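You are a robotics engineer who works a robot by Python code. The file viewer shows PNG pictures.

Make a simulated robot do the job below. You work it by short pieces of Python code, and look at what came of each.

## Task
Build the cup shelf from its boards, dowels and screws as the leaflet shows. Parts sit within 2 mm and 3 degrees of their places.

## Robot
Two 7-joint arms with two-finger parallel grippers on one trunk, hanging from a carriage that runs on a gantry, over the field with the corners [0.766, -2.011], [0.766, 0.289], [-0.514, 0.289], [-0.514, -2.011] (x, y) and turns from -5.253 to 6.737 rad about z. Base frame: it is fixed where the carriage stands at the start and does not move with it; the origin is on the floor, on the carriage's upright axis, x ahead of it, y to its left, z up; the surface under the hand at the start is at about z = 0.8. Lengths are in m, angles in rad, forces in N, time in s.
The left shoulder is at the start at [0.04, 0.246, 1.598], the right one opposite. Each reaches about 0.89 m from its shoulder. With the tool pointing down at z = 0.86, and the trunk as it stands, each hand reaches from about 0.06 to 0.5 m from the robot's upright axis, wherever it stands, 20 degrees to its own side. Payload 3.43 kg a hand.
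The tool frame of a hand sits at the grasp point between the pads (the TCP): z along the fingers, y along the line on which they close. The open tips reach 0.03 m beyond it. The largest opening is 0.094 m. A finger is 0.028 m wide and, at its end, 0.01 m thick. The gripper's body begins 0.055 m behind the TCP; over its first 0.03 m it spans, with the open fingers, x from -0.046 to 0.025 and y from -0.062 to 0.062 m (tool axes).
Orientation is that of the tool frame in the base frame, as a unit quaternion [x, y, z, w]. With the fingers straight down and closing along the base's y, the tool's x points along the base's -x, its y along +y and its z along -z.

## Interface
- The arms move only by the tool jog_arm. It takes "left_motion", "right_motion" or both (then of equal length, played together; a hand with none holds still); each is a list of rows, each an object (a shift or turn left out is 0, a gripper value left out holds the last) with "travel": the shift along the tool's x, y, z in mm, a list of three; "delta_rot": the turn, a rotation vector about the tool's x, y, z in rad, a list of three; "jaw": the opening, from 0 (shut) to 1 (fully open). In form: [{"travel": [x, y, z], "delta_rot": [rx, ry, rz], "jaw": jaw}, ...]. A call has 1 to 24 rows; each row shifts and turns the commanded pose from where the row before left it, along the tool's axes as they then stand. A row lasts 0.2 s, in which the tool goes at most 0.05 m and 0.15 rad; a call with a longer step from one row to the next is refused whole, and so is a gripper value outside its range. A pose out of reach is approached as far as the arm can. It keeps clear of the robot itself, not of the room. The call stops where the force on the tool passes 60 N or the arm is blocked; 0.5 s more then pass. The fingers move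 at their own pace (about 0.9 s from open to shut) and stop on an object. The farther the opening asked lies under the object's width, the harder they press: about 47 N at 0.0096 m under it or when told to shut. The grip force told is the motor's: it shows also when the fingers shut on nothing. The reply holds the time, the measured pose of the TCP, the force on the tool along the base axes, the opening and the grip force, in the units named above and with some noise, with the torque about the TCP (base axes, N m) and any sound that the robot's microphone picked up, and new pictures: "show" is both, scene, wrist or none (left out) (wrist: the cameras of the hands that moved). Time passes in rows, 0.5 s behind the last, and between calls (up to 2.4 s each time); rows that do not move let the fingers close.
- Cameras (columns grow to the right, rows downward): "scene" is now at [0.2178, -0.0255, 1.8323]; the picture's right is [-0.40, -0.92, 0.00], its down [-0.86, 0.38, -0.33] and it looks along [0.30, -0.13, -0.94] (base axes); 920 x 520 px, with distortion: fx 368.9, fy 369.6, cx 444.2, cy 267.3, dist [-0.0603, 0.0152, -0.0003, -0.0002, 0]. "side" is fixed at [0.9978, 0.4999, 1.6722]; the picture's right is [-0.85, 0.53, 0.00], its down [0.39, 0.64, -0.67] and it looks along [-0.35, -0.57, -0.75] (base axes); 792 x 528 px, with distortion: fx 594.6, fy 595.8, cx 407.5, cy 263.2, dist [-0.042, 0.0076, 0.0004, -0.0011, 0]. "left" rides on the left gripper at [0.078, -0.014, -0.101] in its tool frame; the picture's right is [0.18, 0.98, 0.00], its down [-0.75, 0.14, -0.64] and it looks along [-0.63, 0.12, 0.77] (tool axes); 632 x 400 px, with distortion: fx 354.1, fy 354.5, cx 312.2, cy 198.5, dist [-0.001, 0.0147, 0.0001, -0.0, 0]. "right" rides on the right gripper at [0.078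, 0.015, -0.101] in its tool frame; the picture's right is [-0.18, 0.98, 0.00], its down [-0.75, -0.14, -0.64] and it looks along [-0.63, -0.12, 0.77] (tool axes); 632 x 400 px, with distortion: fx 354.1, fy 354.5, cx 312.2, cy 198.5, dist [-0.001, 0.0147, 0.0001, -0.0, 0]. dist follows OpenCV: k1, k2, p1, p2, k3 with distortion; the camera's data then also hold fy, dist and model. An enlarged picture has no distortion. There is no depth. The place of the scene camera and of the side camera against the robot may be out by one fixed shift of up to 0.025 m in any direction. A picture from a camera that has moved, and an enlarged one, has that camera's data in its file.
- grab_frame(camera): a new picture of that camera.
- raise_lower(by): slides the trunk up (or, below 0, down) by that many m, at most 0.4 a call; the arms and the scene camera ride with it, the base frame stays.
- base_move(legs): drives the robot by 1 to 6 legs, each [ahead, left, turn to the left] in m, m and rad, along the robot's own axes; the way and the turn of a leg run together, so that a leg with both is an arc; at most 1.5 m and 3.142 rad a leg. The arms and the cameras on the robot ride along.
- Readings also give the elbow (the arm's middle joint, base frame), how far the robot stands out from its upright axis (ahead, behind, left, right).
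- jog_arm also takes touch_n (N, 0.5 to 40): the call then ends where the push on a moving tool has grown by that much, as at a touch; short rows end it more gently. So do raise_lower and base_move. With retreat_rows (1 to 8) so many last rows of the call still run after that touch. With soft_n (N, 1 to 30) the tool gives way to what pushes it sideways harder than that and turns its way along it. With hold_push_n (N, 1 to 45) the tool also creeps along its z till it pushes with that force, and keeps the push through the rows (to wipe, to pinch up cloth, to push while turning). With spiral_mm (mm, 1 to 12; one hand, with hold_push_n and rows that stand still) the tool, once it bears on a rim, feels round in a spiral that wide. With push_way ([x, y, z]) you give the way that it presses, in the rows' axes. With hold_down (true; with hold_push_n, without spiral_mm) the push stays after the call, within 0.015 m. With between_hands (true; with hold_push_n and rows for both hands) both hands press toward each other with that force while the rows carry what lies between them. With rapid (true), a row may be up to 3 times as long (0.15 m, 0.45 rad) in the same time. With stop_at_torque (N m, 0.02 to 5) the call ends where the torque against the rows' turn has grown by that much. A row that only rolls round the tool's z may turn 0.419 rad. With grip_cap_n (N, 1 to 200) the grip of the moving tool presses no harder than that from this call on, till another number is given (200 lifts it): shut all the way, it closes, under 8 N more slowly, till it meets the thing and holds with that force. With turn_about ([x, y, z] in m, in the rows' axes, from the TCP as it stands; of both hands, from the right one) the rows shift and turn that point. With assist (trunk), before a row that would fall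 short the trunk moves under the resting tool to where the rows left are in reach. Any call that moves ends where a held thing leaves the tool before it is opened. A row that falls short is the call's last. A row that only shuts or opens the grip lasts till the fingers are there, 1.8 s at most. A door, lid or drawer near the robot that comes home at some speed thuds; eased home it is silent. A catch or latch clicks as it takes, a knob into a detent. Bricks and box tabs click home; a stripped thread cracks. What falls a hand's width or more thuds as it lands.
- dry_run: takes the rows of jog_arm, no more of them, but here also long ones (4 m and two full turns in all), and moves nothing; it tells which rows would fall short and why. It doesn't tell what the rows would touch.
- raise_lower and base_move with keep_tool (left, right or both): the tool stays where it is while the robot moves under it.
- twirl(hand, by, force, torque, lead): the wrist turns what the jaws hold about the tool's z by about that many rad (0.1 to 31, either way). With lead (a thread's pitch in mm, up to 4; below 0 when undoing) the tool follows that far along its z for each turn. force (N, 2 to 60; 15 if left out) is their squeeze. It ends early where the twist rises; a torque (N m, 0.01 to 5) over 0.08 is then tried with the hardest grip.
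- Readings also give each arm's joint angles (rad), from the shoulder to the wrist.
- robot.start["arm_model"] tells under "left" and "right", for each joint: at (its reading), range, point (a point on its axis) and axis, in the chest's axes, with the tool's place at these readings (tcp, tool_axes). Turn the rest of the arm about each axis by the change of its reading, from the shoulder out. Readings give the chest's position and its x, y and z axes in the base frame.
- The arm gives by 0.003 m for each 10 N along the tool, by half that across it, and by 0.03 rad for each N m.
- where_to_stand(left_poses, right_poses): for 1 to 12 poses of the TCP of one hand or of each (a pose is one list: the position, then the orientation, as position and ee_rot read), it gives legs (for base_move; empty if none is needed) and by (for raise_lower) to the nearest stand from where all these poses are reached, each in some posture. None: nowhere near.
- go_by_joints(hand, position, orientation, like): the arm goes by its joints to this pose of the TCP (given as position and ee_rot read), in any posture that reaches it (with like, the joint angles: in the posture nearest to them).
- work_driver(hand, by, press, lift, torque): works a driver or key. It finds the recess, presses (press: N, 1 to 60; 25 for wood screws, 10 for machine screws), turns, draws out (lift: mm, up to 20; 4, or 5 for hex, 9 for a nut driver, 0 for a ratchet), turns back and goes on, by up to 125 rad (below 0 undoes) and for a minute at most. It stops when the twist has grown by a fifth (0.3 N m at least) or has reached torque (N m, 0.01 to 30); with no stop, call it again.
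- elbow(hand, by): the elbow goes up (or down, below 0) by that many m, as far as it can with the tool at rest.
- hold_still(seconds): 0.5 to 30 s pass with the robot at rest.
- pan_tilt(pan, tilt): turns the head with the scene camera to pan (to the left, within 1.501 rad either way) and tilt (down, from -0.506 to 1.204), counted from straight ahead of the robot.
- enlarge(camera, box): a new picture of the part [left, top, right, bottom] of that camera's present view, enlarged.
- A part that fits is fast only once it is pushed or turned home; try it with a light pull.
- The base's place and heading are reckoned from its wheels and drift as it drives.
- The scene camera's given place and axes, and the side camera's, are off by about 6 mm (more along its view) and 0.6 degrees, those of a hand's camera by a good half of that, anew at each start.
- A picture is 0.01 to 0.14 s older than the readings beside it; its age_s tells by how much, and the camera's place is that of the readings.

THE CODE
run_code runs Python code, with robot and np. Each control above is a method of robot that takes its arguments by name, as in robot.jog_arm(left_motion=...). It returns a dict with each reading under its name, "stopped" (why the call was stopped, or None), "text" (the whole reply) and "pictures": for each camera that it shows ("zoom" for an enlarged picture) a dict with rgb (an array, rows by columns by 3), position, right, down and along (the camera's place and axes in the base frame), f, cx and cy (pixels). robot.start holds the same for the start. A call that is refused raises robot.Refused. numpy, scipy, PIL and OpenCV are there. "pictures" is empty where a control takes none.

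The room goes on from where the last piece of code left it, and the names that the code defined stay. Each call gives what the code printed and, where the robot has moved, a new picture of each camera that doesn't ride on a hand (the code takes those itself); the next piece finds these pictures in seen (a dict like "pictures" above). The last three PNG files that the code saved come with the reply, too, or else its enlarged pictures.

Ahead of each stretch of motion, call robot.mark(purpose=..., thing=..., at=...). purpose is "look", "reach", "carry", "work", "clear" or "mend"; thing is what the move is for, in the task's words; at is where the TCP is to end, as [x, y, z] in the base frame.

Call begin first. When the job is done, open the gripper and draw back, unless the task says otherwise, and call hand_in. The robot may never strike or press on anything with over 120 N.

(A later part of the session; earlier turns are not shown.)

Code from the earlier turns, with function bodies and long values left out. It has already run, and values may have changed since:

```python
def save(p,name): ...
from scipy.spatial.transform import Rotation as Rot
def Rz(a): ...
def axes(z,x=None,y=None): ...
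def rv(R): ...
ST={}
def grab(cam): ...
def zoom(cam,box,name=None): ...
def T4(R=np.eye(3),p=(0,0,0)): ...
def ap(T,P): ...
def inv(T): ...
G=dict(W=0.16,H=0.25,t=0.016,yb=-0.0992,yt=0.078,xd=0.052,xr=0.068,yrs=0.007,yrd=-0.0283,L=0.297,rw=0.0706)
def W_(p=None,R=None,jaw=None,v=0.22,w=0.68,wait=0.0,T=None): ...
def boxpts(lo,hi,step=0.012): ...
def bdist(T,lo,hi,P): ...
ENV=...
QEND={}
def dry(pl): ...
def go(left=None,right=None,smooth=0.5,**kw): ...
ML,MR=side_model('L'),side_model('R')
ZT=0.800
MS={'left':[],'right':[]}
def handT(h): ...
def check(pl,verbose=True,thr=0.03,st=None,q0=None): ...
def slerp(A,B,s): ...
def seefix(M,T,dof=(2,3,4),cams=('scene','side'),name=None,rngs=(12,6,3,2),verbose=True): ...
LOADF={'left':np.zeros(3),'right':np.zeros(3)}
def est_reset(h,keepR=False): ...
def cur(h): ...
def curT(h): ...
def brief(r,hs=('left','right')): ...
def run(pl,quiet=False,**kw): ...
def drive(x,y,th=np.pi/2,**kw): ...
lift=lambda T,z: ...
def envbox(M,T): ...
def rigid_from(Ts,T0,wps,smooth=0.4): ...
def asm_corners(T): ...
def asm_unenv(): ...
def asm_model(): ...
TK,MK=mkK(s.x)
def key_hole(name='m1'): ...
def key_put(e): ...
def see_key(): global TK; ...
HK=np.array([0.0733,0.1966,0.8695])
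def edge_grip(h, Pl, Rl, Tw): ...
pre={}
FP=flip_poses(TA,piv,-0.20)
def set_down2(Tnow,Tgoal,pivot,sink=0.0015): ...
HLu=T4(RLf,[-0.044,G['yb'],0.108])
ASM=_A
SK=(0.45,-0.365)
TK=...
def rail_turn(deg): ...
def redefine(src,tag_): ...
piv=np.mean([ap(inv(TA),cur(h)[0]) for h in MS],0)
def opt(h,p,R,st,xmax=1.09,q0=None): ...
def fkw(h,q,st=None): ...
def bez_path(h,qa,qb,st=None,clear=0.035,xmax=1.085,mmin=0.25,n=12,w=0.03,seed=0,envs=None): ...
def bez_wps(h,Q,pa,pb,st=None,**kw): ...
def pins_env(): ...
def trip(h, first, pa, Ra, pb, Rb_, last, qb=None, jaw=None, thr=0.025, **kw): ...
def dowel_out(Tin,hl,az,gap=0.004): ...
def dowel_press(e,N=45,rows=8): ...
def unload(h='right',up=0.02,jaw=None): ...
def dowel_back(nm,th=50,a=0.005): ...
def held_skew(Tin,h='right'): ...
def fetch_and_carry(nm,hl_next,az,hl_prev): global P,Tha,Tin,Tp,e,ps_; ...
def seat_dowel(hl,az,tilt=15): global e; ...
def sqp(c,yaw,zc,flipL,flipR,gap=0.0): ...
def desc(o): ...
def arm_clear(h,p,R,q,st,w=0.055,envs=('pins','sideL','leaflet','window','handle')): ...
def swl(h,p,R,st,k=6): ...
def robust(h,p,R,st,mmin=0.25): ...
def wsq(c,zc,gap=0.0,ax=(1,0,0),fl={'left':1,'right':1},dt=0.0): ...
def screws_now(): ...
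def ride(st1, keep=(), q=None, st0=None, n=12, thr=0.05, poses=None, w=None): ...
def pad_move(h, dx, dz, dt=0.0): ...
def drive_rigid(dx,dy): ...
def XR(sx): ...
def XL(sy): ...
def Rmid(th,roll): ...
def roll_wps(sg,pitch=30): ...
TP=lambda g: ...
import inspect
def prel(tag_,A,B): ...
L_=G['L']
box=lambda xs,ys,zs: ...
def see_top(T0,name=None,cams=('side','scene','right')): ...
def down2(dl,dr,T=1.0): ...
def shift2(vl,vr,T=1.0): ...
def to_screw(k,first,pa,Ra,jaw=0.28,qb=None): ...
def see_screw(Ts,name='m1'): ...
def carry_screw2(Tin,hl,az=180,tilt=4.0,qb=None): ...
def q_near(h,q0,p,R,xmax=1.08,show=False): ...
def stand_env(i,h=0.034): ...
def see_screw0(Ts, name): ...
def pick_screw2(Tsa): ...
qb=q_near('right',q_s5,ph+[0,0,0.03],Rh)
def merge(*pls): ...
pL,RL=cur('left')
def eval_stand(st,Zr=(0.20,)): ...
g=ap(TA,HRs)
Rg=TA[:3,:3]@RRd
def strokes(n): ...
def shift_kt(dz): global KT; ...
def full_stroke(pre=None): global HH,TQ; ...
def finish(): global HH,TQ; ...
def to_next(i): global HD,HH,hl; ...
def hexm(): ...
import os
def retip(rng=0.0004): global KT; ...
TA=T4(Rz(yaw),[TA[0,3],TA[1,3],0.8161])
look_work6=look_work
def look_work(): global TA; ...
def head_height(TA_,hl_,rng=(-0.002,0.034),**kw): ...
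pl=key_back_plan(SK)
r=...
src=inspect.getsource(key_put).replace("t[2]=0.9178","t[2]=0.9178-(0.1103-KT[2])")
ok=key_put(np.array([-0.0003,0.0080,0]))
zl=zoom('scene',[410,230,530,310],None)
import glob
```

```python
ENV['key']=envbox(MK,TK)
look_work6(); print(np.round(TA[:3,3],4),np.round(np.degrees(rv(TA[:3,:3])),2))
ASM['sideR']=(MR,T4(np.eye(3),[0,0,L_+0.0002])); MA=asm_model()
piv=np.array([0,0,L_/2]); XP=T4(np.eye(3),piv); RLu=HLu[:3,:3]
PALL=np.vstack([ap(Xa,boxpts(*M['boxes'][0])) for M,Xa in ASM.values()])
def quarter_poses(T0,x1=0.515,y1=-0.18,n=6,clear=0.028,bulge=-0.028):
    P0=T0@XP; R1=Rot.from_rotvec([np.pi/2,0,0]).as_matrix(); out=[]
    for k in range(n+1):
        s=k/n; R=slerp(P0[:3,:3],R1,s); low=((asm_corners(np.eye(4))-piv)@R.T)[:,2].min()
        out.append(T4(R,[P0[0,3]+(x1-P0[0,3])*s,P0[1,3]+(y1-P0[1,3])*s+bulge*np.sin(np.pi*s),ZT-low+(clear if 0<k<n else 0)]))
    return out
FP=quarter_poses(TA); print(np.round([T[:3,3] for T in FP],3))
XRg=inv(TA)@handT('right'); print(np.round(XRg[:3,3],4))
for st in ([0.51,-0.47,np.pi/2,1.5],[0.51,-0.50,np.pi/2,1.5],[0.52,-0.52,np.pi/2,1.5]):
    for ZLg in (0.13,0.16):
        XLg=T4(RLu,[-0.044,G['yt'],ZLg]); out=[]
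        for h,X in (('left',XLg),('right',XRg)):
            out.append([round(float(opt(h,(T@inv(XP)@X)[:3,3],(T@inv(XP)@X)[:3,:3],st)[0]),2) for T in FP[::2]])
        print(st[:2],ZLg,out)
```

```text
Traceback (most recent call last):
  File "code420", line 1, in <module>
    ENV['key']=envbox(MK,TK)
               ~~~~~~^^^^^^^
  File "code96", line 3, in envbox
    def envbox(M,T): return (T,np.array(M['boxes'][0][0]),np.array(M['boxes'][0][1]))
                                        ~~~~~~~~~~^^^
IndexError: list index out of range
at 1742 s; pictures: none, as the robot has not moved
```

```python
ENV['key']=(TK,np.array([-0.039,-0.014,-0.002]),np.array([0.039,0.014,0.06]))
look_work6(); print(np.round(TA[:3,3],4),np.round(np.degrees(rv(TA[:3,:3])),2))
ASM['sideR']=(MR,T4(np.eye(3),[0,0,L_+0.0002])); MA=asm_model()
piv=np.array([0,0,L_/2]); XP=T4(np.eye(3),piv); RLu=HLu[:3,:3]
PALL=np.vstack([ap(Xa,boxpts(*M['boxes'][0])) for M,Xa in ASM.values()])
def quarter_poses(T0,x1=0.515,y1=-0.18,n=6,clear=0.028,bulge=-0.028):
    P0=T0@XP; R1=Rot.from_rotvec([np.pi/2,0,0]).as_matrix(); out=[]
    for k in range(n+1):
        s=k/n; R=slerp(P0[:3,:3],R1,s); low=((asm_corners(np.eye(4))-piv)@R.T)[:,2].min()
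        out.append(T4(R,[P0[0,3]+(x1-P0[0,3])*s,P0[1,3]+(y1-P0[1,3])*s+bulge*np.sin(np.pi*s),ZT-low+(clear if 0<k<n else 0)]))
    return out
FP=quarter_poses(TA); print(np.round([T[:3,3] for T in FP],3))
XRg=inv(TA)@handT('right'); print(np.round(XRg[:3,3],4))
for st in ([0.51,-0.47,np.pi/2,1.5],[0.51,-0.50,np.pi/2,1.5],[0.52,-0.52,np.pi/2,1.5]):
    for ZLg in (0.13,0.16):
        XLg=T4(RLu,[-0.044,G['yt'],ZLg]); out=[]
        for h,X in (('left',XLg),('right',XRg)):
            out.append([round(float(opt(h,(T@inv(XP)@X)[:3,3],(T@inv(XP)@X)[:3,:3],st)[0]),2) for T in FP[::2]])
        print(st[:2],ZLg,out)
```

```text
[ 0.5021 -0.1379  0.8161] [-0.1  -0.07 -2.66]
[[ 0.502 -0.138  0.965]
 [ 0.504 -0.159  1.019]
 [ 0.506 -0.176  1.034]
 [ 0.508 -0.187  1.033]
 [ 0.511 -0.19   1.019]
 [ 0.513 -0.187  0.992]
 [ 0.515 -0.18   0.925]]
[0.0354 0.0791 0.2044]
[0.51, -0.47] 0.13 [[0.69, 0.38, 0.69, 1.08], [1.0, 0.75, 0.64, 0.95]]
[0.51, -0.47] 0.16 [[0.76, 0.34, 0.68, 1.02], [1.0, 0.75, 0.64, 0.95]]
[0.51, -0.5] 0.13 [[0.52, 0.41, 0.69, 1.07], [0.94, 0.82, 0.7, 0.99]]
[0.51, -0.5] 0.16 [[0.76, 0.37, 0.65, 1.08], [0.94, 0.82, 0.7, 0.99]]
[0.52, -0.52] 0.13 [[0.24, 0.45, 0.66, 1.06], [0.88, 0.87, 0.74, 1.03]]
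[0.52, -0.52] 0.16 [[0.65, 0.41, 0.65, 1.09], [0.88, 0.87, 0.74, 1.03]]
at 1742 s; pictures: 4987_zoom.png, 4989_zoom.png
```

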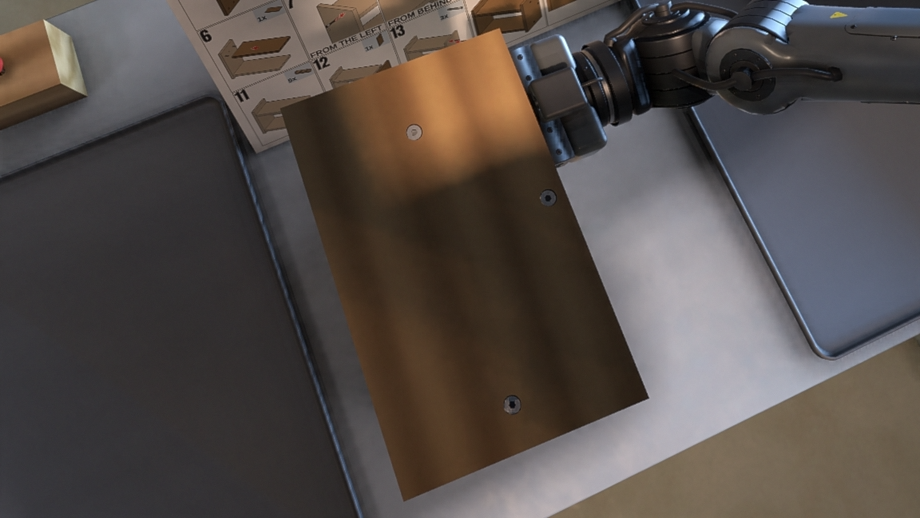

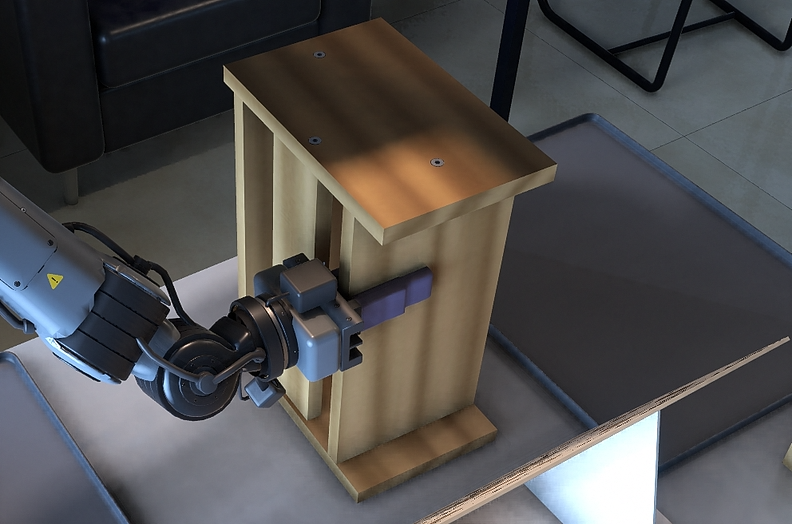

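```python
SQ=(0.51,-0.495); rep,qq=ride([SQ[0],SQ[1],np.pi/2,ST['chest position'][2]],keep=('right',))
assert all(v[0]>0.015 for k,v in rep.items() if k[0]=='left')
HLq=np.array([-0.044,G['yt'],0.127])
robot.mark(purpose='reach',thing='cup shelf',at=[float(v) for v in ap(TA,HLq)])
r=drive(*SQ,keep_tool='right'); look_work6(); print(np.round(TA[:3,3],4),np.round(np.degrees(rv(TA[:3,:3])),2))
g=ap(TA,HLq); Rg=TA[:3,:3]@RLu; Rg=axes(Rg[:,2]*[1,1,0],x=[0,0,1]); pL,RL=cur('left'); pre=g-0.10*Rg[:,2]
qb=q_near('left',[0.4,0.6,-1.3,1.0,-0.2,0.9,0.6],pre,Rg,xmax=9); print(np.round(qb,2))
pl,ok=trip('left',[],pL,RL,pre,Rg,[W_(g-0.07*Rg[:,2]),W_(g,v=0.12)],qb=qb); print(ok,np.round([p for p,R,j in pl['left']][::3],3))
```

```text
ride: ['right fing-shB 1mm@1.0', 'left fing-red 11mm@0.3', 'right body-shB 12mm@0.2', 'right body-rail 15mm@1.0', 'right fing-rail 25mm@1.0', 'right cam-shB 36mm@0.0', 'left fing-key 37mm@0.4', 'right cam-rail 48mm@1.0', 'right flange-shB 50mm@0.4']
     left q [ 1.36  0.59 -2.05  0.94 -0.97  0.19  2.02] tcp [0.133 0.074 1.004] elbow [ 0.1  -0.17  1.42] m 9.00
     right q [ 0.55  0.54 -1.28  1.14 -0.32  0.96  0.43] tcp [ 0.543 -0.062  1.019] elbow [ 0.9  -0.29  1.24] m 0.94
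Traceback (most recent call last):
  File "code422", line 2, in <module>
    assert all(v[0]>0.015 for k,v in rep.items() if k[0]=='left')
           ~~~^^^^^^^^^^^^^^^^^^^^^^^^^^^^^^^^^^^^^^^^^^^^^^^^^^^
AssertionError
at 1742 s; pictures: none, as the robot has not moved
```

```python
SQ=(0.48,-0.49); rep,qq=ride([SQ[0],SQ[1],np.pi/2,ST['chest position'][2]],keep=('right',))
st=[SQ[0],SQ[1],np.pi/2,1.5]; HLq=np.array([-0.044,G['yt'],0.127]); XLg=T4(RLu,HLq)
print([[round(float(opt(h,(T@inv(XP)@X)[:3,3],(T@inv(XP)@X)[:3,:3],st)[0]),2) for T in FP] for h,X in (('left',XLg),('right',XRg))])
```

```text
ride: ['right fing-shB 1mm@1.0', 'right body-shB 12mm@0.2', 'right body-rail 15mm@1.0', 'left fing-red 19mm@0.3', 'right fing-rail 25mm@1.0', 'right cam-shB 36mm@0.0', 'left fing-key 38mm@0.4', 'right cam-rail 48mm@1.0', 'right flange-shB 50mm@1.0']
     left q [ 1.36  0.59 -2.05  0.94 -0.97  0.19  2.02] tcp [0.103 0.079 1.004] elbow [ 0.07 -0.16  1.42] m 9.00
     right q [ 0.54  0.6  -1.28  1.16 -0.33  1.    0.43] tcp [ 0.543 -0.062  1.019] elbow [ 0.89 -0.29  1.25] m 1.00
[[0.56, 0.59, 0.39, 0.51, 0.69, 0.88, 1.03], [1.0, 0.96, 0.79, 0.7, 0.68, 0.74, 0.97]]
at 1742 s; pictures: none, as the robot has not moved
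```

```python
robot.mark(purpose='reach',thing='cup shelf',at=[float(v) for v in ap(TA,HLq)])
r=drive(*SQ,keep_tool='right'); look_work6(); print(np.round(TA[:3,3],4),np.round(np.degrees(rv(TA[:3,:3])),2))
g=ap(TA,HLq); Rg=TA[:3,:3]@RLu; Rg=axes(Rg[:,2]*[1,1,0],x=[0,0,1]); pL,RL=cur('left'); pre=g-0.10*Rg[:,2]
qb=q_near('left',[0.4,0.6,-1.3,1.0,-0.2,0.9,0.6],pre,Rg,xmax=9); print(np.round(qb,2))
pl,ok=trip('left',[],pL,RL,pre,Rg,[W_(g-0.07*Rg[:,2]),W_(g,v=0.12)],qb=qb); print(ok,np.round([p for p,R,j in pl['left']][::3],3))
```

```text
left p [0.0968 0.0789 1.0047] F [0.1, -0.4, -0.2] T [0.02, -0.01, -0.01] w 0.0468 gf 0 q [ 1.36  0.59 -2.05  0.94 -0.97  0.2   2.02] | off mm [0. 0. 0.] mrad [0. 0. 0.]
right p [ 0.5379 -0.0598  1.0197] F [-1.1, 0.1, -0.2] T [0.0, 1.06, -0.38] w 0.0199 gf 47 q [ 0.59  0.61 -1.41  1.18 -0.14  1.01  0.56] | off mm [0. 0. 0.] mrad [0. 0. 0.]
   ['time: 1745.2'] chest z 1.5002
   stand [ 0.4767 -0.4875  1.5762  1.5002]
[ 0.5017 -0.1364  0.8166] [-0.04 -0.06 -2.03]
[ 0.6   0.32 -1.66  0.46  0.44  1.45 -2.13]
   path cost 1.06 [ 0.17  0.58 -0.04  0.34  0.03  0.07 -0.06]
left 42 rows, margin 0.27 (j4@36), short 0.000, q [ 0.59  0.13 -1.76  0.35  0.65  1.32 -1.95] elbow [ 0.22 -0.27  1.21]
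  near: ['left fing-shB 15mm@41', 'left body-shB 19mm@41']
dry: every row is in reach
True [[ 0.097  0.079  1.003]
 [ 0.102  0.077  0.994]
 [ 0.109  0.077  0.989]
 [ 0.119  0.079  0.988]
 [ 0.131  0.079  0.989]
 [ 0.147  0.079  0.99 ]
 [ 0.164  0.075  0.99 ]
 [ 0.185  0.069  0.988]
 [ 0.211  0.057  0.984]
 [ 0.239  0.041  0.977]
 [ 0.272  0.02   0.968]
 [ 0.31  -0.01   0.957]
 [ 0.353 -0.046  0.946]
 [ 0.43  -0.056  0.944]]
at 1746 s; pictures: scene, side, 4994_zoom.png, 4996_zoom.png
```

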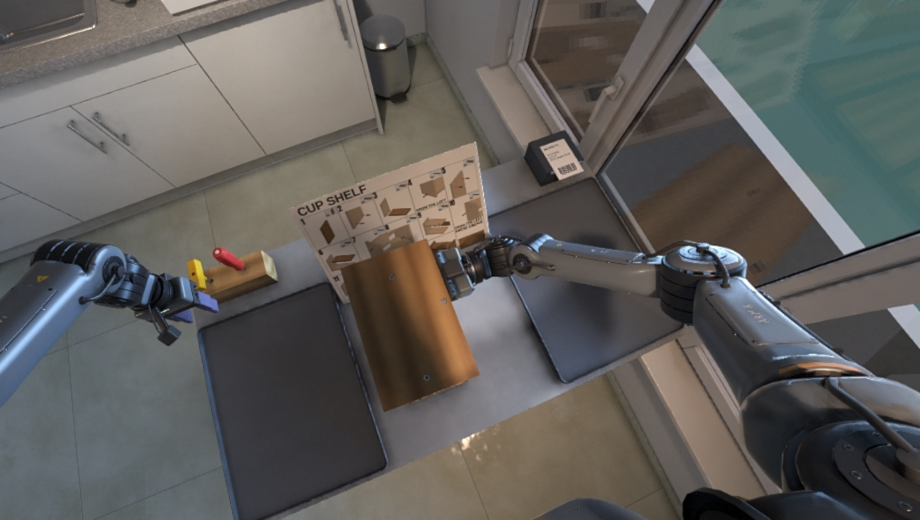

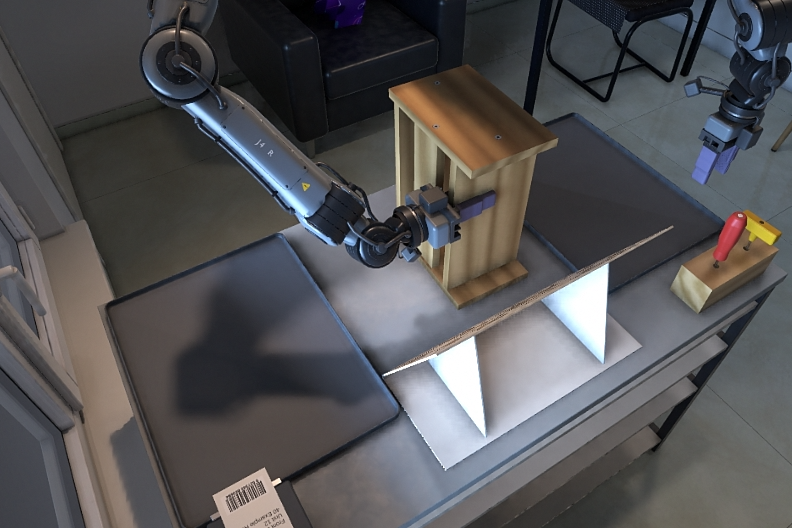

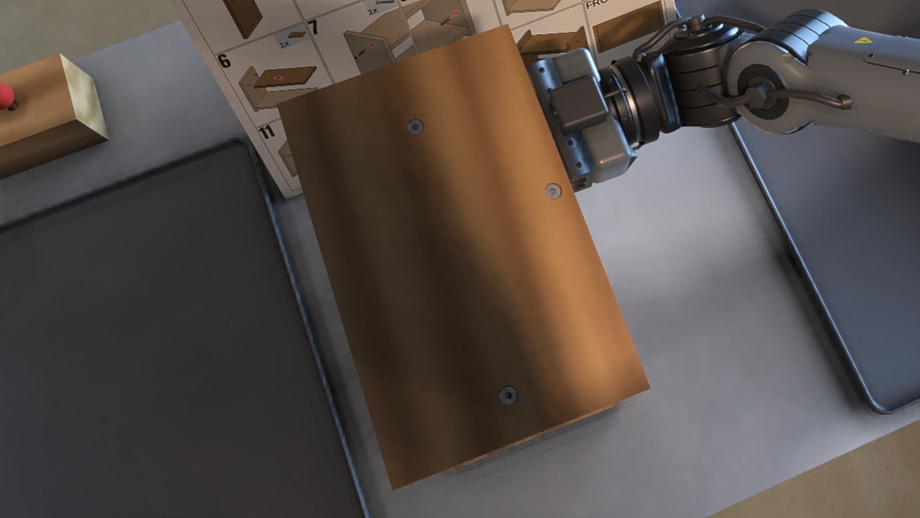

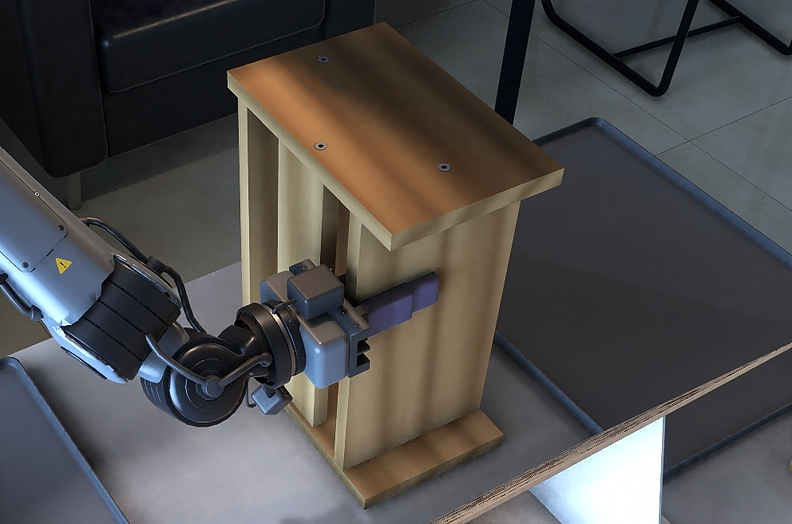

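```python
RLd=RLu@Rz(np.pi); Rg=TA[:3,:3]@RLd; Rg=axes(Rg[:,2]*[1,1,0],x=[0,0,-1]); pre=g-0.10*Rg[:,2]
qb=q_near('left',[0.6,0.32,-1.66,0.6,0.3,1.3,1.0],pre,Rg,xmax=9); print(np.round(qb,2))
pl,ok=trip('left',[],pL,RL,pre,Rg,[W_(g-0.07*Rg[:,2]),W_(g,v=0.12)],qb=qb); print(ok,np.round([p for p,R,j in pl['left']][::3],3)); qLend=QEND['left'].copy()
def quarter_plan(Ts,up0=0.026,hover=0.014,w=0.55,q0=None,do_dry=True):
    FP=quarter_poses(TA); Tg=FP[-1]; T0=TA@XP; T1=lift(T0,up0)
    pl1,TT1=rigid_from(Ts,T0,[W_(T1[:3,3],v=0.06)],0.25)
    wps=[W_(T[:3,3],T[:3,:3],w=w) for T in FP[1:-1]]+[W_(Tg[:3,3]+[0,0,hover],Tg[:3,:3],w=w)]
    pl2,TT=rigid_from({h:lift(Ts[h],up0) for h in MS},T1,wps,0.32); rep={}; lows=[]
    for i,T in enumerate(TT):
        P=ap(T@inv(XP),PALL); lows.append(P[:,2].min()-ZT)
        for en,(Te,lo,hi) in ENV.items():
            if en in ASM or en=='table': continue
            dd=bdist(Te,lo,hi,P).min()
            if dd<0.06 and dd<rep.get(en,(9,))[0]: rep[en]=(round(dd,3),i)
    print(len(TT),'rows; lowest mm',np.round(1000*np.array(lows)).astype(int).tolist(),rep)
    E0=dict(ENV); asm_unenv(); full={h:pl1[h]+pl2[h] for h in MS}; check(full,q0=q0); ENV.update(E0)
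    ok=min(lows)>0.008 and (not do_dry or 'every row' in dry(full)['text'])
    return pl1,pl2,Tg@inv(XP),TT[-1]@inv(XP),ok
o=quarter_plan({'left':T4(Rg,g),'right':curT('right')},q0={'left':qLend},do_dry=False)
```

```text
[ 0.61  0.35 -1.66  0.52  0.32  1.42  0.9 ]
   path cost 0.65 [ 0.19  0.53 -0.08  0.29  0.03  0.14 -0.16]
left 22 rows, margin 0.51 (j5@0), short 0.000, q [ 0.63  0.26 -1.61  0.62  0.02  1.23  0.64] elbow [ 0.17 -0.25  1.23]
  near: ['left cam-rimL2 4mm@20', 'left fing-shB 15mm@21', 'left cam-trayL 16mm@18', 'left body-shB 19mm@21', 'left cam-table 20mm@18']
dry: every row is in reach
True [[ 0.098  0.078  1.002]
 [ 0.114  0.073  0.99 ]
 [ 0.142  0.071  0.989]
 [ 0.181  0.062  0.987]
 [ 0.237  0.037  0.978]
 [ 0.313 -0.014  0.957]
 [ 0.409 -0.055  0.944]
 [ 0.46  -0.057  0.944]]
16 rows; lowest mm [26, 26, 27, 26, 27, 27, 26, 27, 26, 27, 27, 27, 25, 20, 15, 14] {'leaflet': (np.float64(0.04), 15)}
left 20 rows, margin 0.62 (j4@0), short 0.000, q [ 0.71  0.63 -1.9   1.43  0.36  0.76 -0.8 ] elbow [ 0.05 -0.27  1.27]
right 20 rows, margin 0.64 (j4@13), short 0.000, q [ 0.46  0.87 -1.63  1.61  0.02  0.84 -1.14] elbow [ 0.96 -0.34  1.28]
  near: ['left cam-rimL2 7mm@0', 'left cam-trayL 19mm@0', 'left cam-table 23mm@0']
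at 1746 s; pictures: scene, side
```

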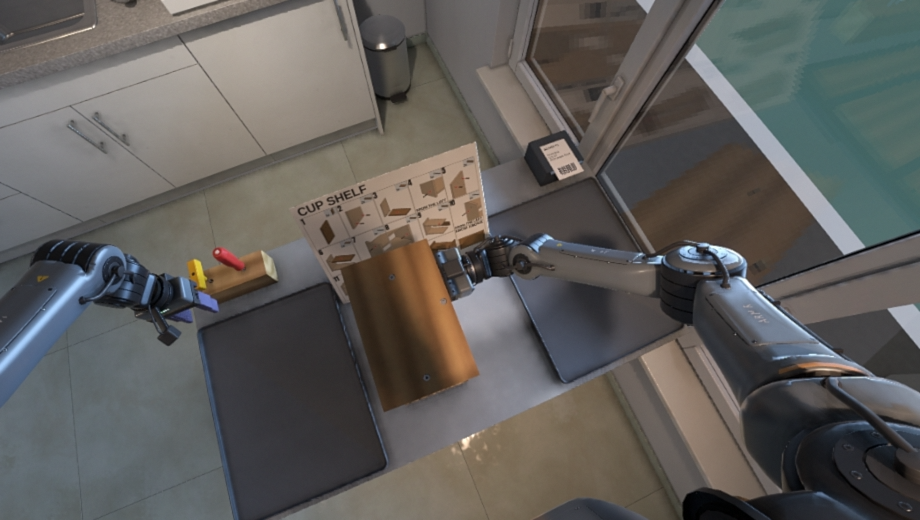

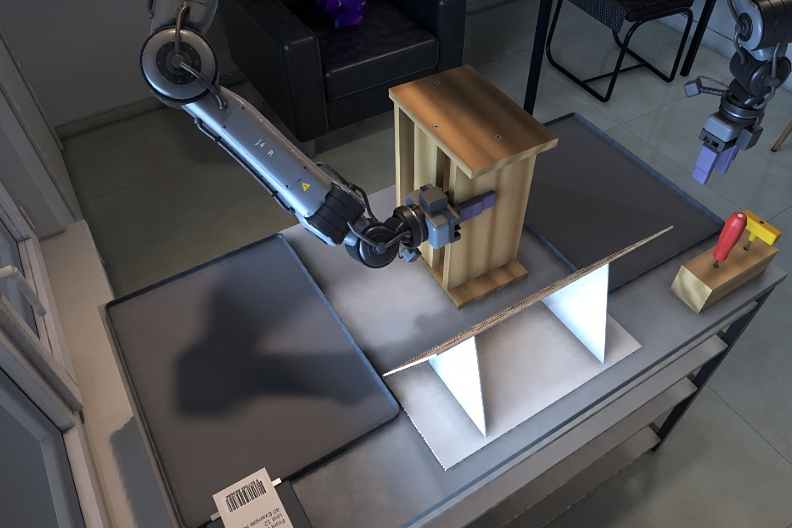

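```python
HLq=np.array([-0.044,G['yt'],0.146]); g=ap(TA,HLq); pre=g-0.10*Rg[:,2]
qb=q_near('left',[0.6,0.32,-1.66,0.6,0.3,1.3,1.0],pre,Rg,xmax=9)
pl,ok=trip('left',[],pL,RL,pre,Rg,[W_(g-0.07*Rg[:,2]),W_(g,v=0.12)],qb=qb); print(ok)
if ok:
    robot.mark(purpose='reach',thing='cup shelf',at=[float(v) for v in g]); r=run(pl)
    if not r['stopped']:
        look_work6(); r=go(left=edge_grip('left',HLq,RLd,TA),smooth=0.1,grip_cap_n=200); look_work6()
        for h in MS: est_reset(h)
        brief(r); print(np.round(TA[:3,3],4),np.round(np.degrees(rv(TA[:3,:3])),2))
        pl1,pl2,Tg,Tend,ok=quarter_plan({h:curT(h) for h in MS}); print(ok)
```

```text
path cost 0.65 [ 0.2   0.52 -0.08  0.24  0.05  0.15 -0.15]
left 22 rows, margin 0.51 (j5@0), short 0.000, q [ 0.65  0.34 -1.61  0.79  0.    1.15  0.64] elbow [ 0.14 -0.25  1.24]
  near: ['left fing-shB 15mm@21', 'left body-shB 19mm@21', 'left cam-rimL2 23mm@20']
dry: every row is in reach
True
left p [ 0.4601 -0.0554  0.9624] F [-0.9, -0.1, 0.0] T [0.02, -0.01, 0.0] w 0.0468 gf 0 q [ 0.66  0.34 -1.67  0.78  0.14  1.16  0.75] | off mm [-0.2  1.4 -0.1] mrad [1. 0. 2.]
   ['time: 1750.5'] chest z 1.5002
left off centre mm -0.7 mrad [-1. -3. -7.]
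left p [ 0.4598 -0.0565  0.9617] F [0.8, -0.5, 2.4] T [-0.02, 0.92, -0.07] w 0.0203 gf 47 q [ 0.66  0.34 -1.67  0.77  0.13  1.16  0.75] | off mm [-0.5 -0.2 -0.7] mrad [ 0.  2. -2.]
   ['time: 1752.0'] chest z 1.5002
left p [ 0.4598 -0.0565  0.9617] F [0.8, -0.5, 2.4] T [-0.02, 0.92, -0.07] w 0.0203 gf 47 q [ 0.66  0.34 -1.67  0.77  0.13  1.16  0.75] | off mm [ 0.2 -0.1  0.8] mrad [0. 0. 0.]
right p [ 0.5376 -0.0601  1.02  ] F [1.3, 1.2, -0.4] T [0.11, 0.34, -0.03] w 0.0202 gf 47 q [ 0.58  0.61 -1.41  1.17 -0.14  1.02  0.56] | off mm [0. 0. 0.] mrad [0. 0. 0.]
   ['time: 1752.0'] chest z 1.5002
[ 0.5016 -0.1361  0.8165] [-0.02 -0.07 -2.22]
16 rows; lowest mm [26, 26, 27, 26, 27, 27, 26, 27, 26, 27, 27, 27, 25, 20, 15, 14] {'leaflet': (np.float64(0.04), 15)}
left 20 rows, margin 0.59 (j3@18), short 0.000, q [ 0.73  0.64 -1.98  1.47  0.43  0.73 -0.79] elbow [ 0.05 -0.27  1.28]
right 20 rows, margin 0.65 (j4@13), short 0.000, q [ 0.47  0.86 -1.63  1.61  0.01  0.84 -1.14] elbow [ 0.96 -0.34  1.28]
  near: ['left cam-rimL2 24mm@0']
dry: every row is in reach
True
at 1753 s; pictures: scene, side, 5008_zoom.png, 5013_zoom.png, 5015_zoom.png
```

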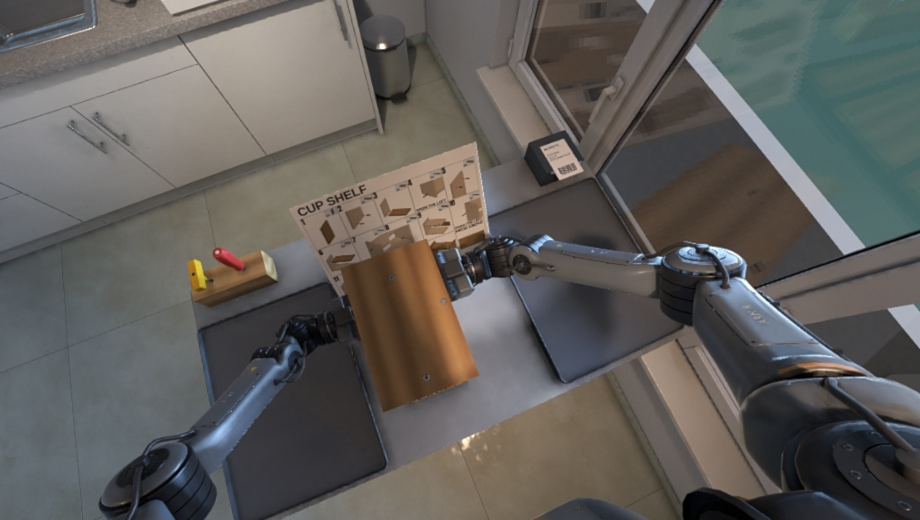

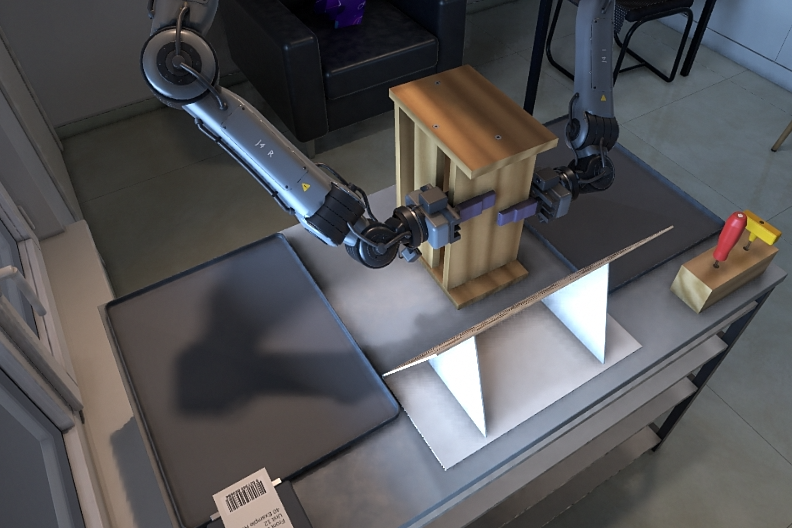

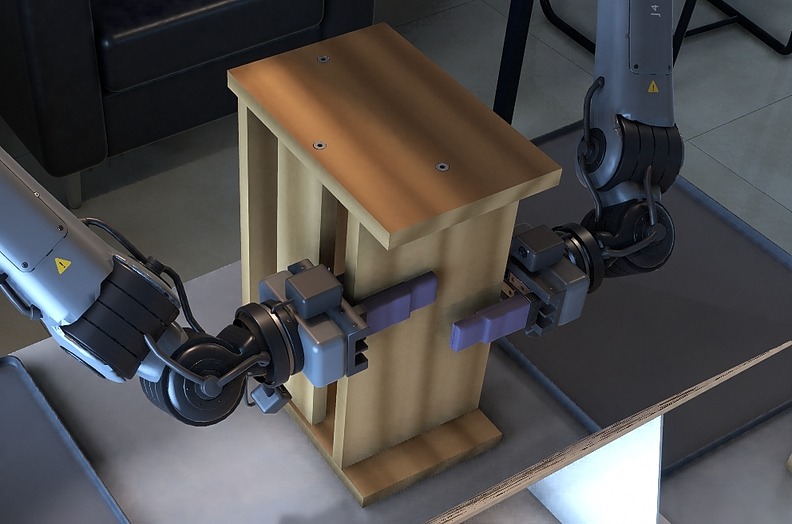

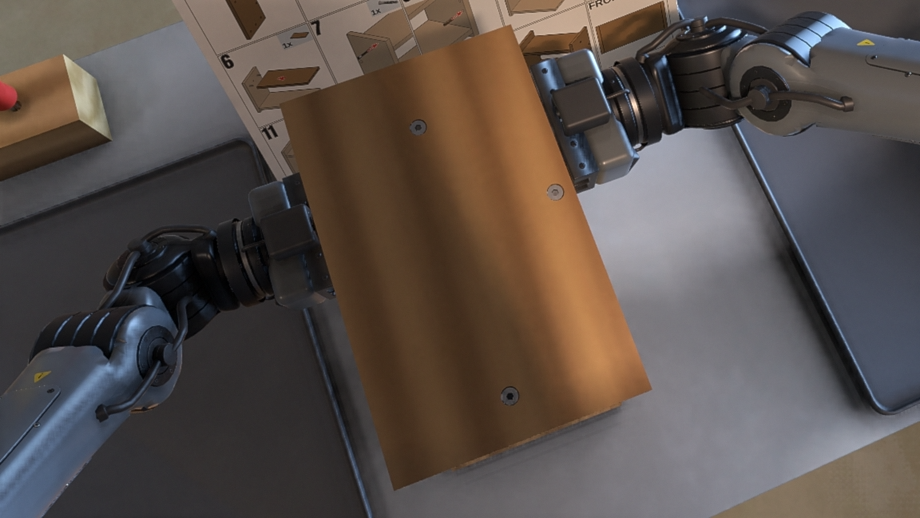

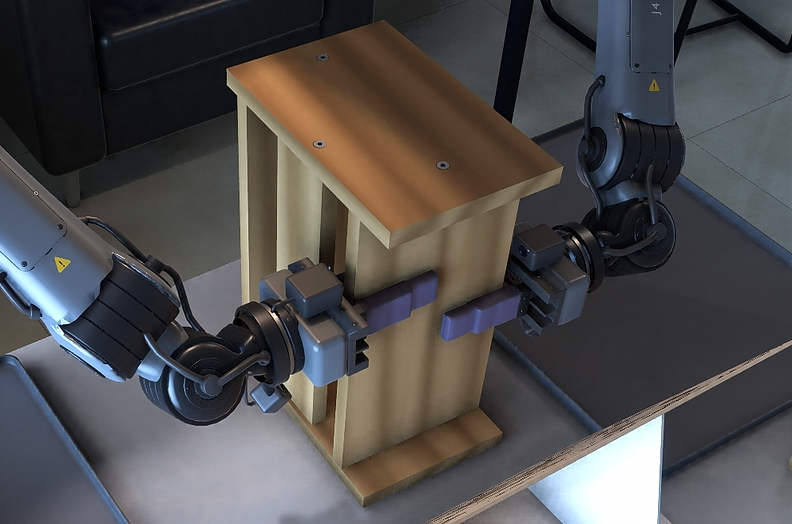

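```python
robot.mark(purpose='carry',thing='cup shelf',at=[float(v) for v in pl2['right'][-1][0]])
for h in MS: LOADF[h]=np.array([0,0,-11.3])
T0_=TA.copy(); r=run(pl1); good=False
if not r['stopped']:
    Tl=seefix(MA,lift(T0_,0.021),dof=range(6),name='m318',rngs=(16,8,4,2)); a=np.degrees(rv(Tl[:3,:3]@T0_[:3,:3].T)); low=asm_corners(Tl)[:,2].min()-ZT; print(np.round(a,2),'lowest mm %.1f'%(low*1000))
    good=np.abs(a).max()<3.0 and low>0.010 and all(0.0195<ST[h+'_grip_width']<0.0225 for h in MS)
print(good)
```

```text
left p [ 0.4601 -0.0589  0.9863] F [1.1, 3.4, -10.0] T [0.88, -0.09, 0.23] w 0.0203 gf 47 q [ 0.69  0.43 -1.68  0.95  0.14  1.07  0.74] | off mm [ 0.5 -2.5 -0.6] mrad [26. -0.  7.]
right p [ 0.5372 -0.063   1.0441] F [-1.5, -3.6, -14.1] T [0.86, 0.29, -0.01] w 0.0202 gf 47 q [ 0.59  0.67 -1.39  1.28 -0.15  0.96  0.56] | off mm [-0.4 -2.9 -1.9] mrad [24. -3.  9.]
   ['time: 1754.0'] chest z 1.5004
   scene 157 pts, median |e| 0.16 px
   side 422 pts, median |e| 0.16 px
  pose [ 0.5014 -0.1335  0.8382] euler zyx deg [-1.85 -0.08  1.89]
[ 1.91 -0.07  0.37] lowest mm 18.0
True
at 1754 s; pictures: scene, side, m318.png
```

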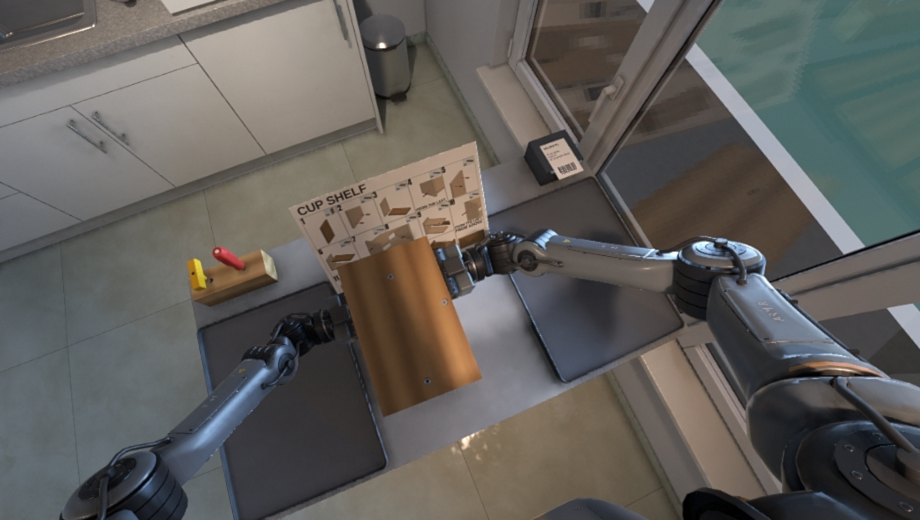

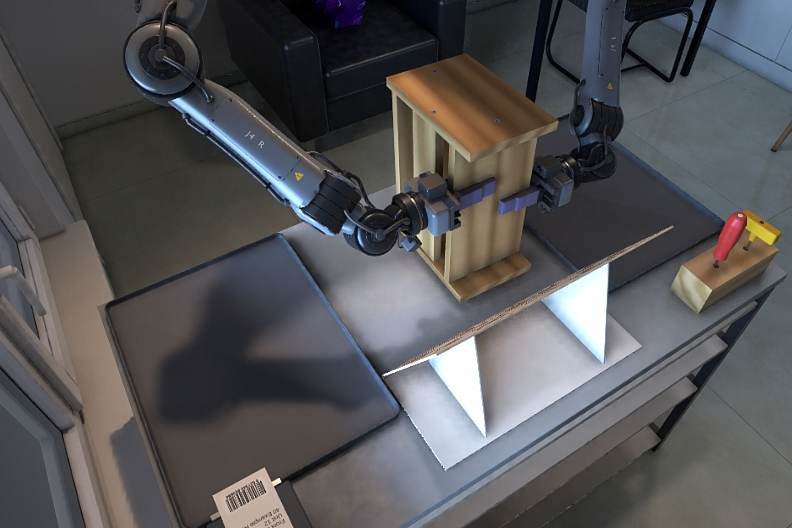

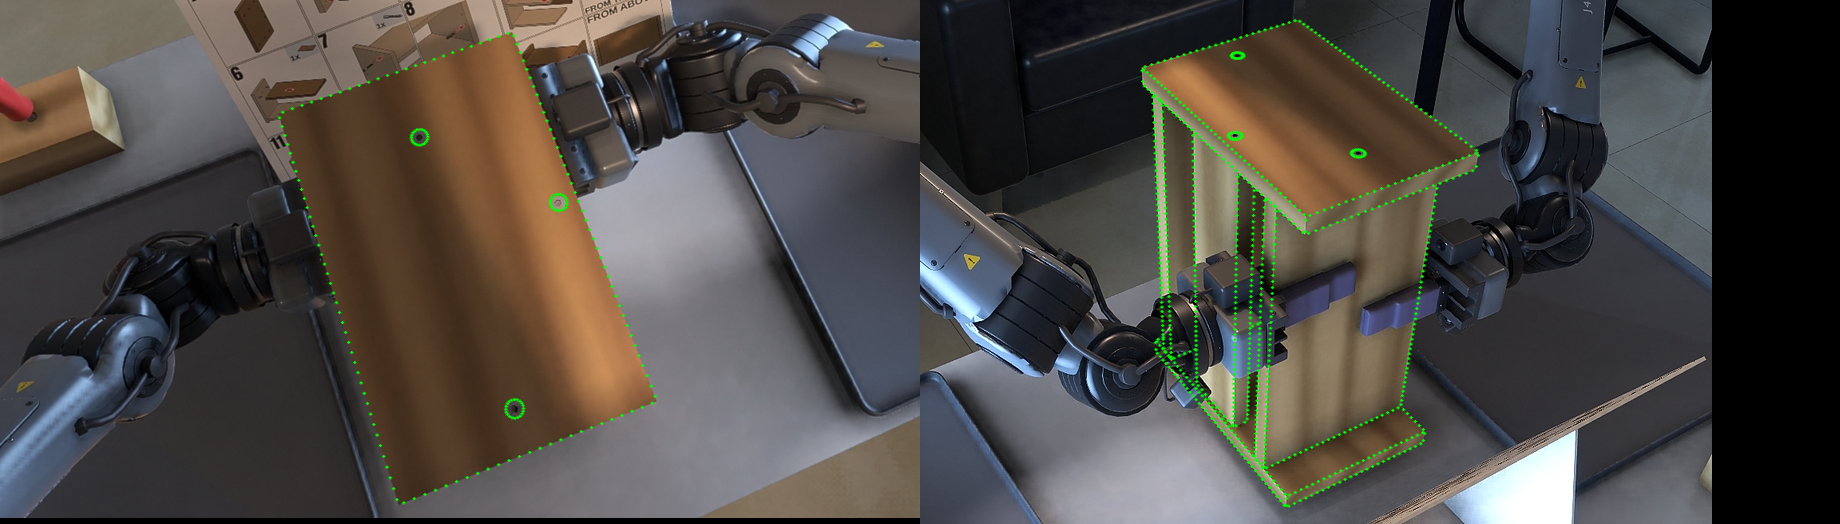

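```python
r=run(pl2); print(r['stopped'])
if not r['stopped']:
    TA=seefix(MA,Tend,dof=range(6),name='m319',rngs=(16,8,4,2)); e=TA[:3,3]-Tend[:3,3]; a=np.rad2deg(rv(TA[:3,:3]@Tg[:3,:3].T)); print(np.round(1000*e,1),np.round(a,2),'lowest mm %.1f'%(1000*(asm_corners(TA)[:,2].min()-ZT)))
```

```text
left p [ 0.47   -0.1791  1.0172] F [0.4, -0.5, -19.0] T [0.13, 0.19, 0.26] w 0.0203 gf 47 q [ 0.8   0.61 -2.11  1.47  0.57  0.69 -0.7 ] | off mm [-0.2 -3.2  0.2] mrad [-10.   3.   3.]
right p [ 0.5477 -0.2359  1.018 ] F [-0.6, 1.2, -3.2] T [-0.29, 0.68, -0.28] w 0.0202 gf 47 q [ 0.54  0.86 -1.76  1.61  0.16  0.84 -1.05] | off mm [-0.6 -0.9  1.7] mrad [-6. 10. -3.]
   ['time: 1757.7'] chest z 1.5002
None
   scene 223 pts, median |e| 0.20 px
   side 513 pts, median |e| 0.09 px
  pose [ 0.5131 -0.0334  0.938 ] euler zyx deg [ 0.03  0.58 89.34]
[-1.9 -1.9 -1. ] [-0.66  0.58  0.03] lowest mm 12.0
at 1758 s; pictures: scene, side, m319.png
```

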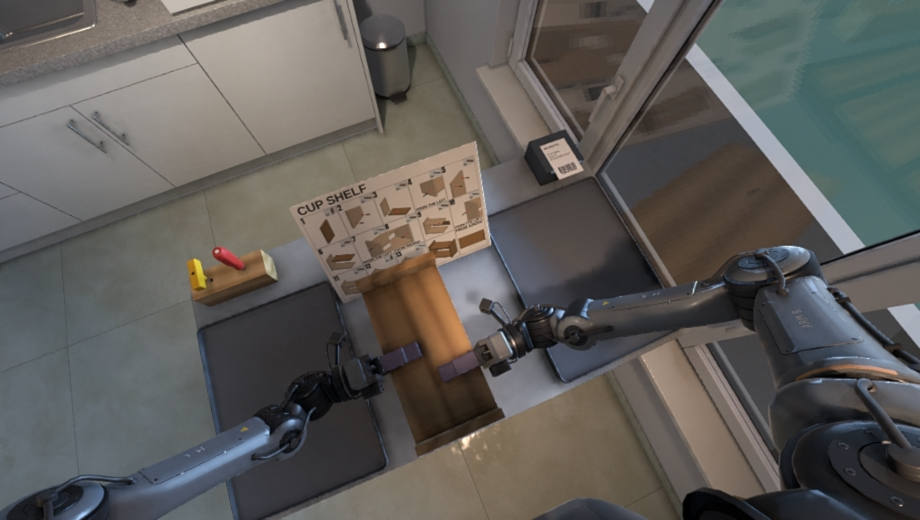

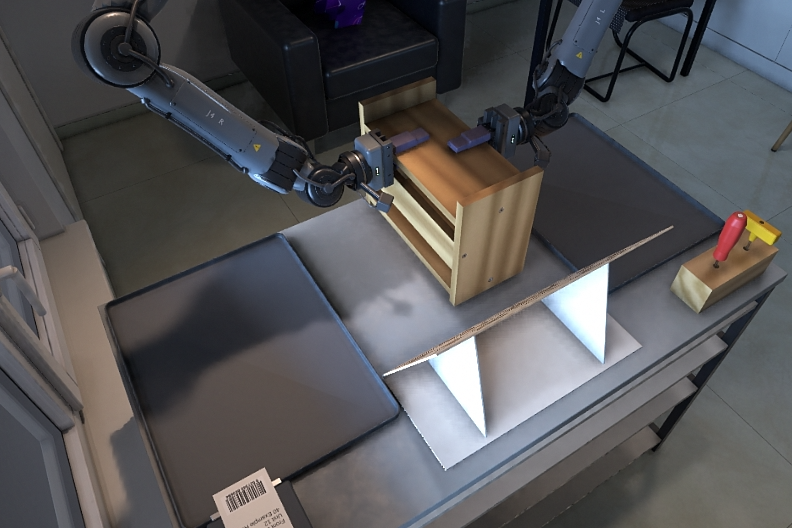

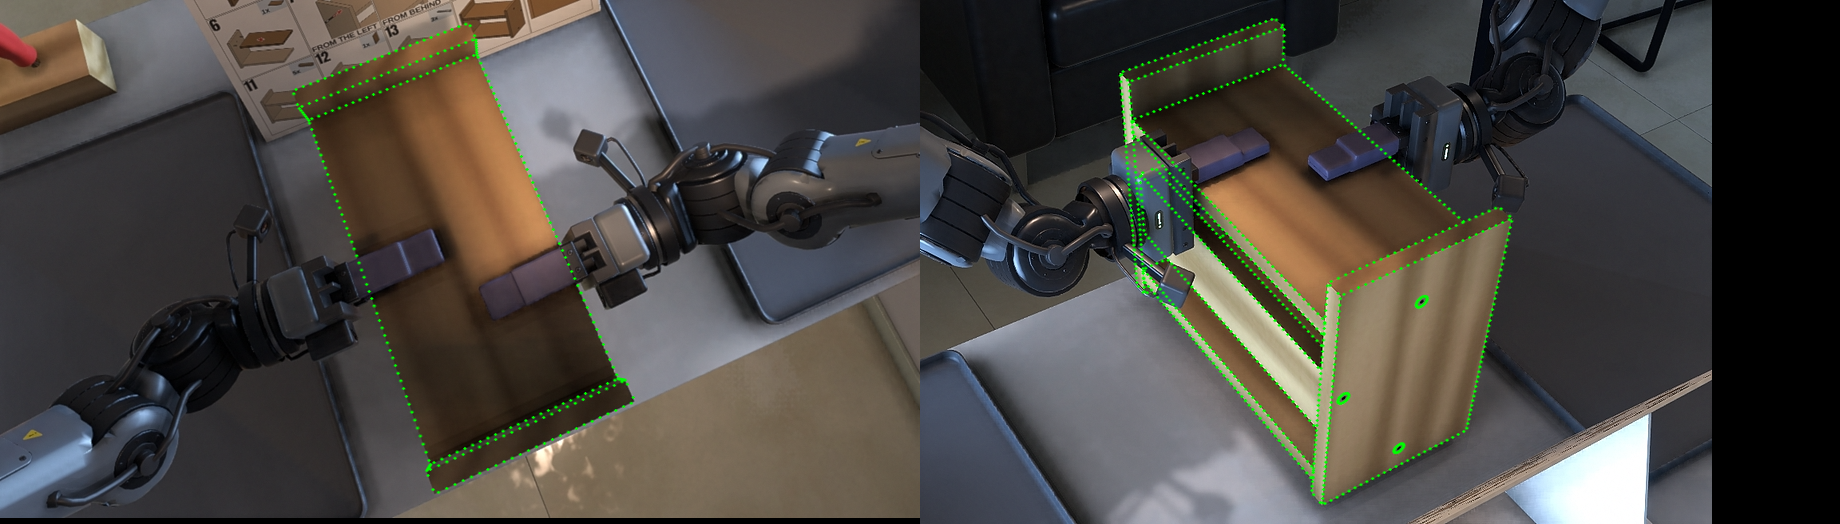

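```python
Tg2=Tg.copy(); Tg2[:2,3]=TA[:2,3]+[0.0005,0.001]
r=set_down2(TA,Tg2,piv,sink=0.004); TA=Tg2.copy(); look_work6(); print(np.round(TA[:3,3],4),np.round(np.rad2deg(rv(TA[:3,:3]@Tg[:3,:3].T)),2),'lowest mm',np.round(1000*(np.sort(asm_corners(TA)[:,2])[:8]-ZT),1))
```

```text
left p [ 0.4698 -0.1793  1.0028] F [-3.5, -2.2, -6.2] T [0.01, 0.83, -0.33] w 0.0203 gf 47 q [ 0.76  0.58 -2.09  1.4   0.59  0.74 -0.7 ] | off mm [-0.1 -3.4  4.8] mrad [-11.   5.   2.]
right p [ 0.5473 -0.2349  1.003 ] F [1.0, -3.2, 16.3] T [-0.31, 0.1, -0.59] w 0.0202 gf 47 q [ 0.53  0.83 -1.77  1.56  0.16  0.86 -1.07] | off mm [-0.6 -0.3  5.7] mrad [-8.  8. -2.]
   ['time: 1759.1'] chest z 1.4992
[ 0.5138 -0.0319  0.9254] [-0.09  0.03  0.03] lowest mm [0.3 0.3 0.4 0.4 0.8 0.8 0.9 0.9]
at 1759 s; pictures: scene, side, 5038_zoom.png, 5040_zoom.png
```

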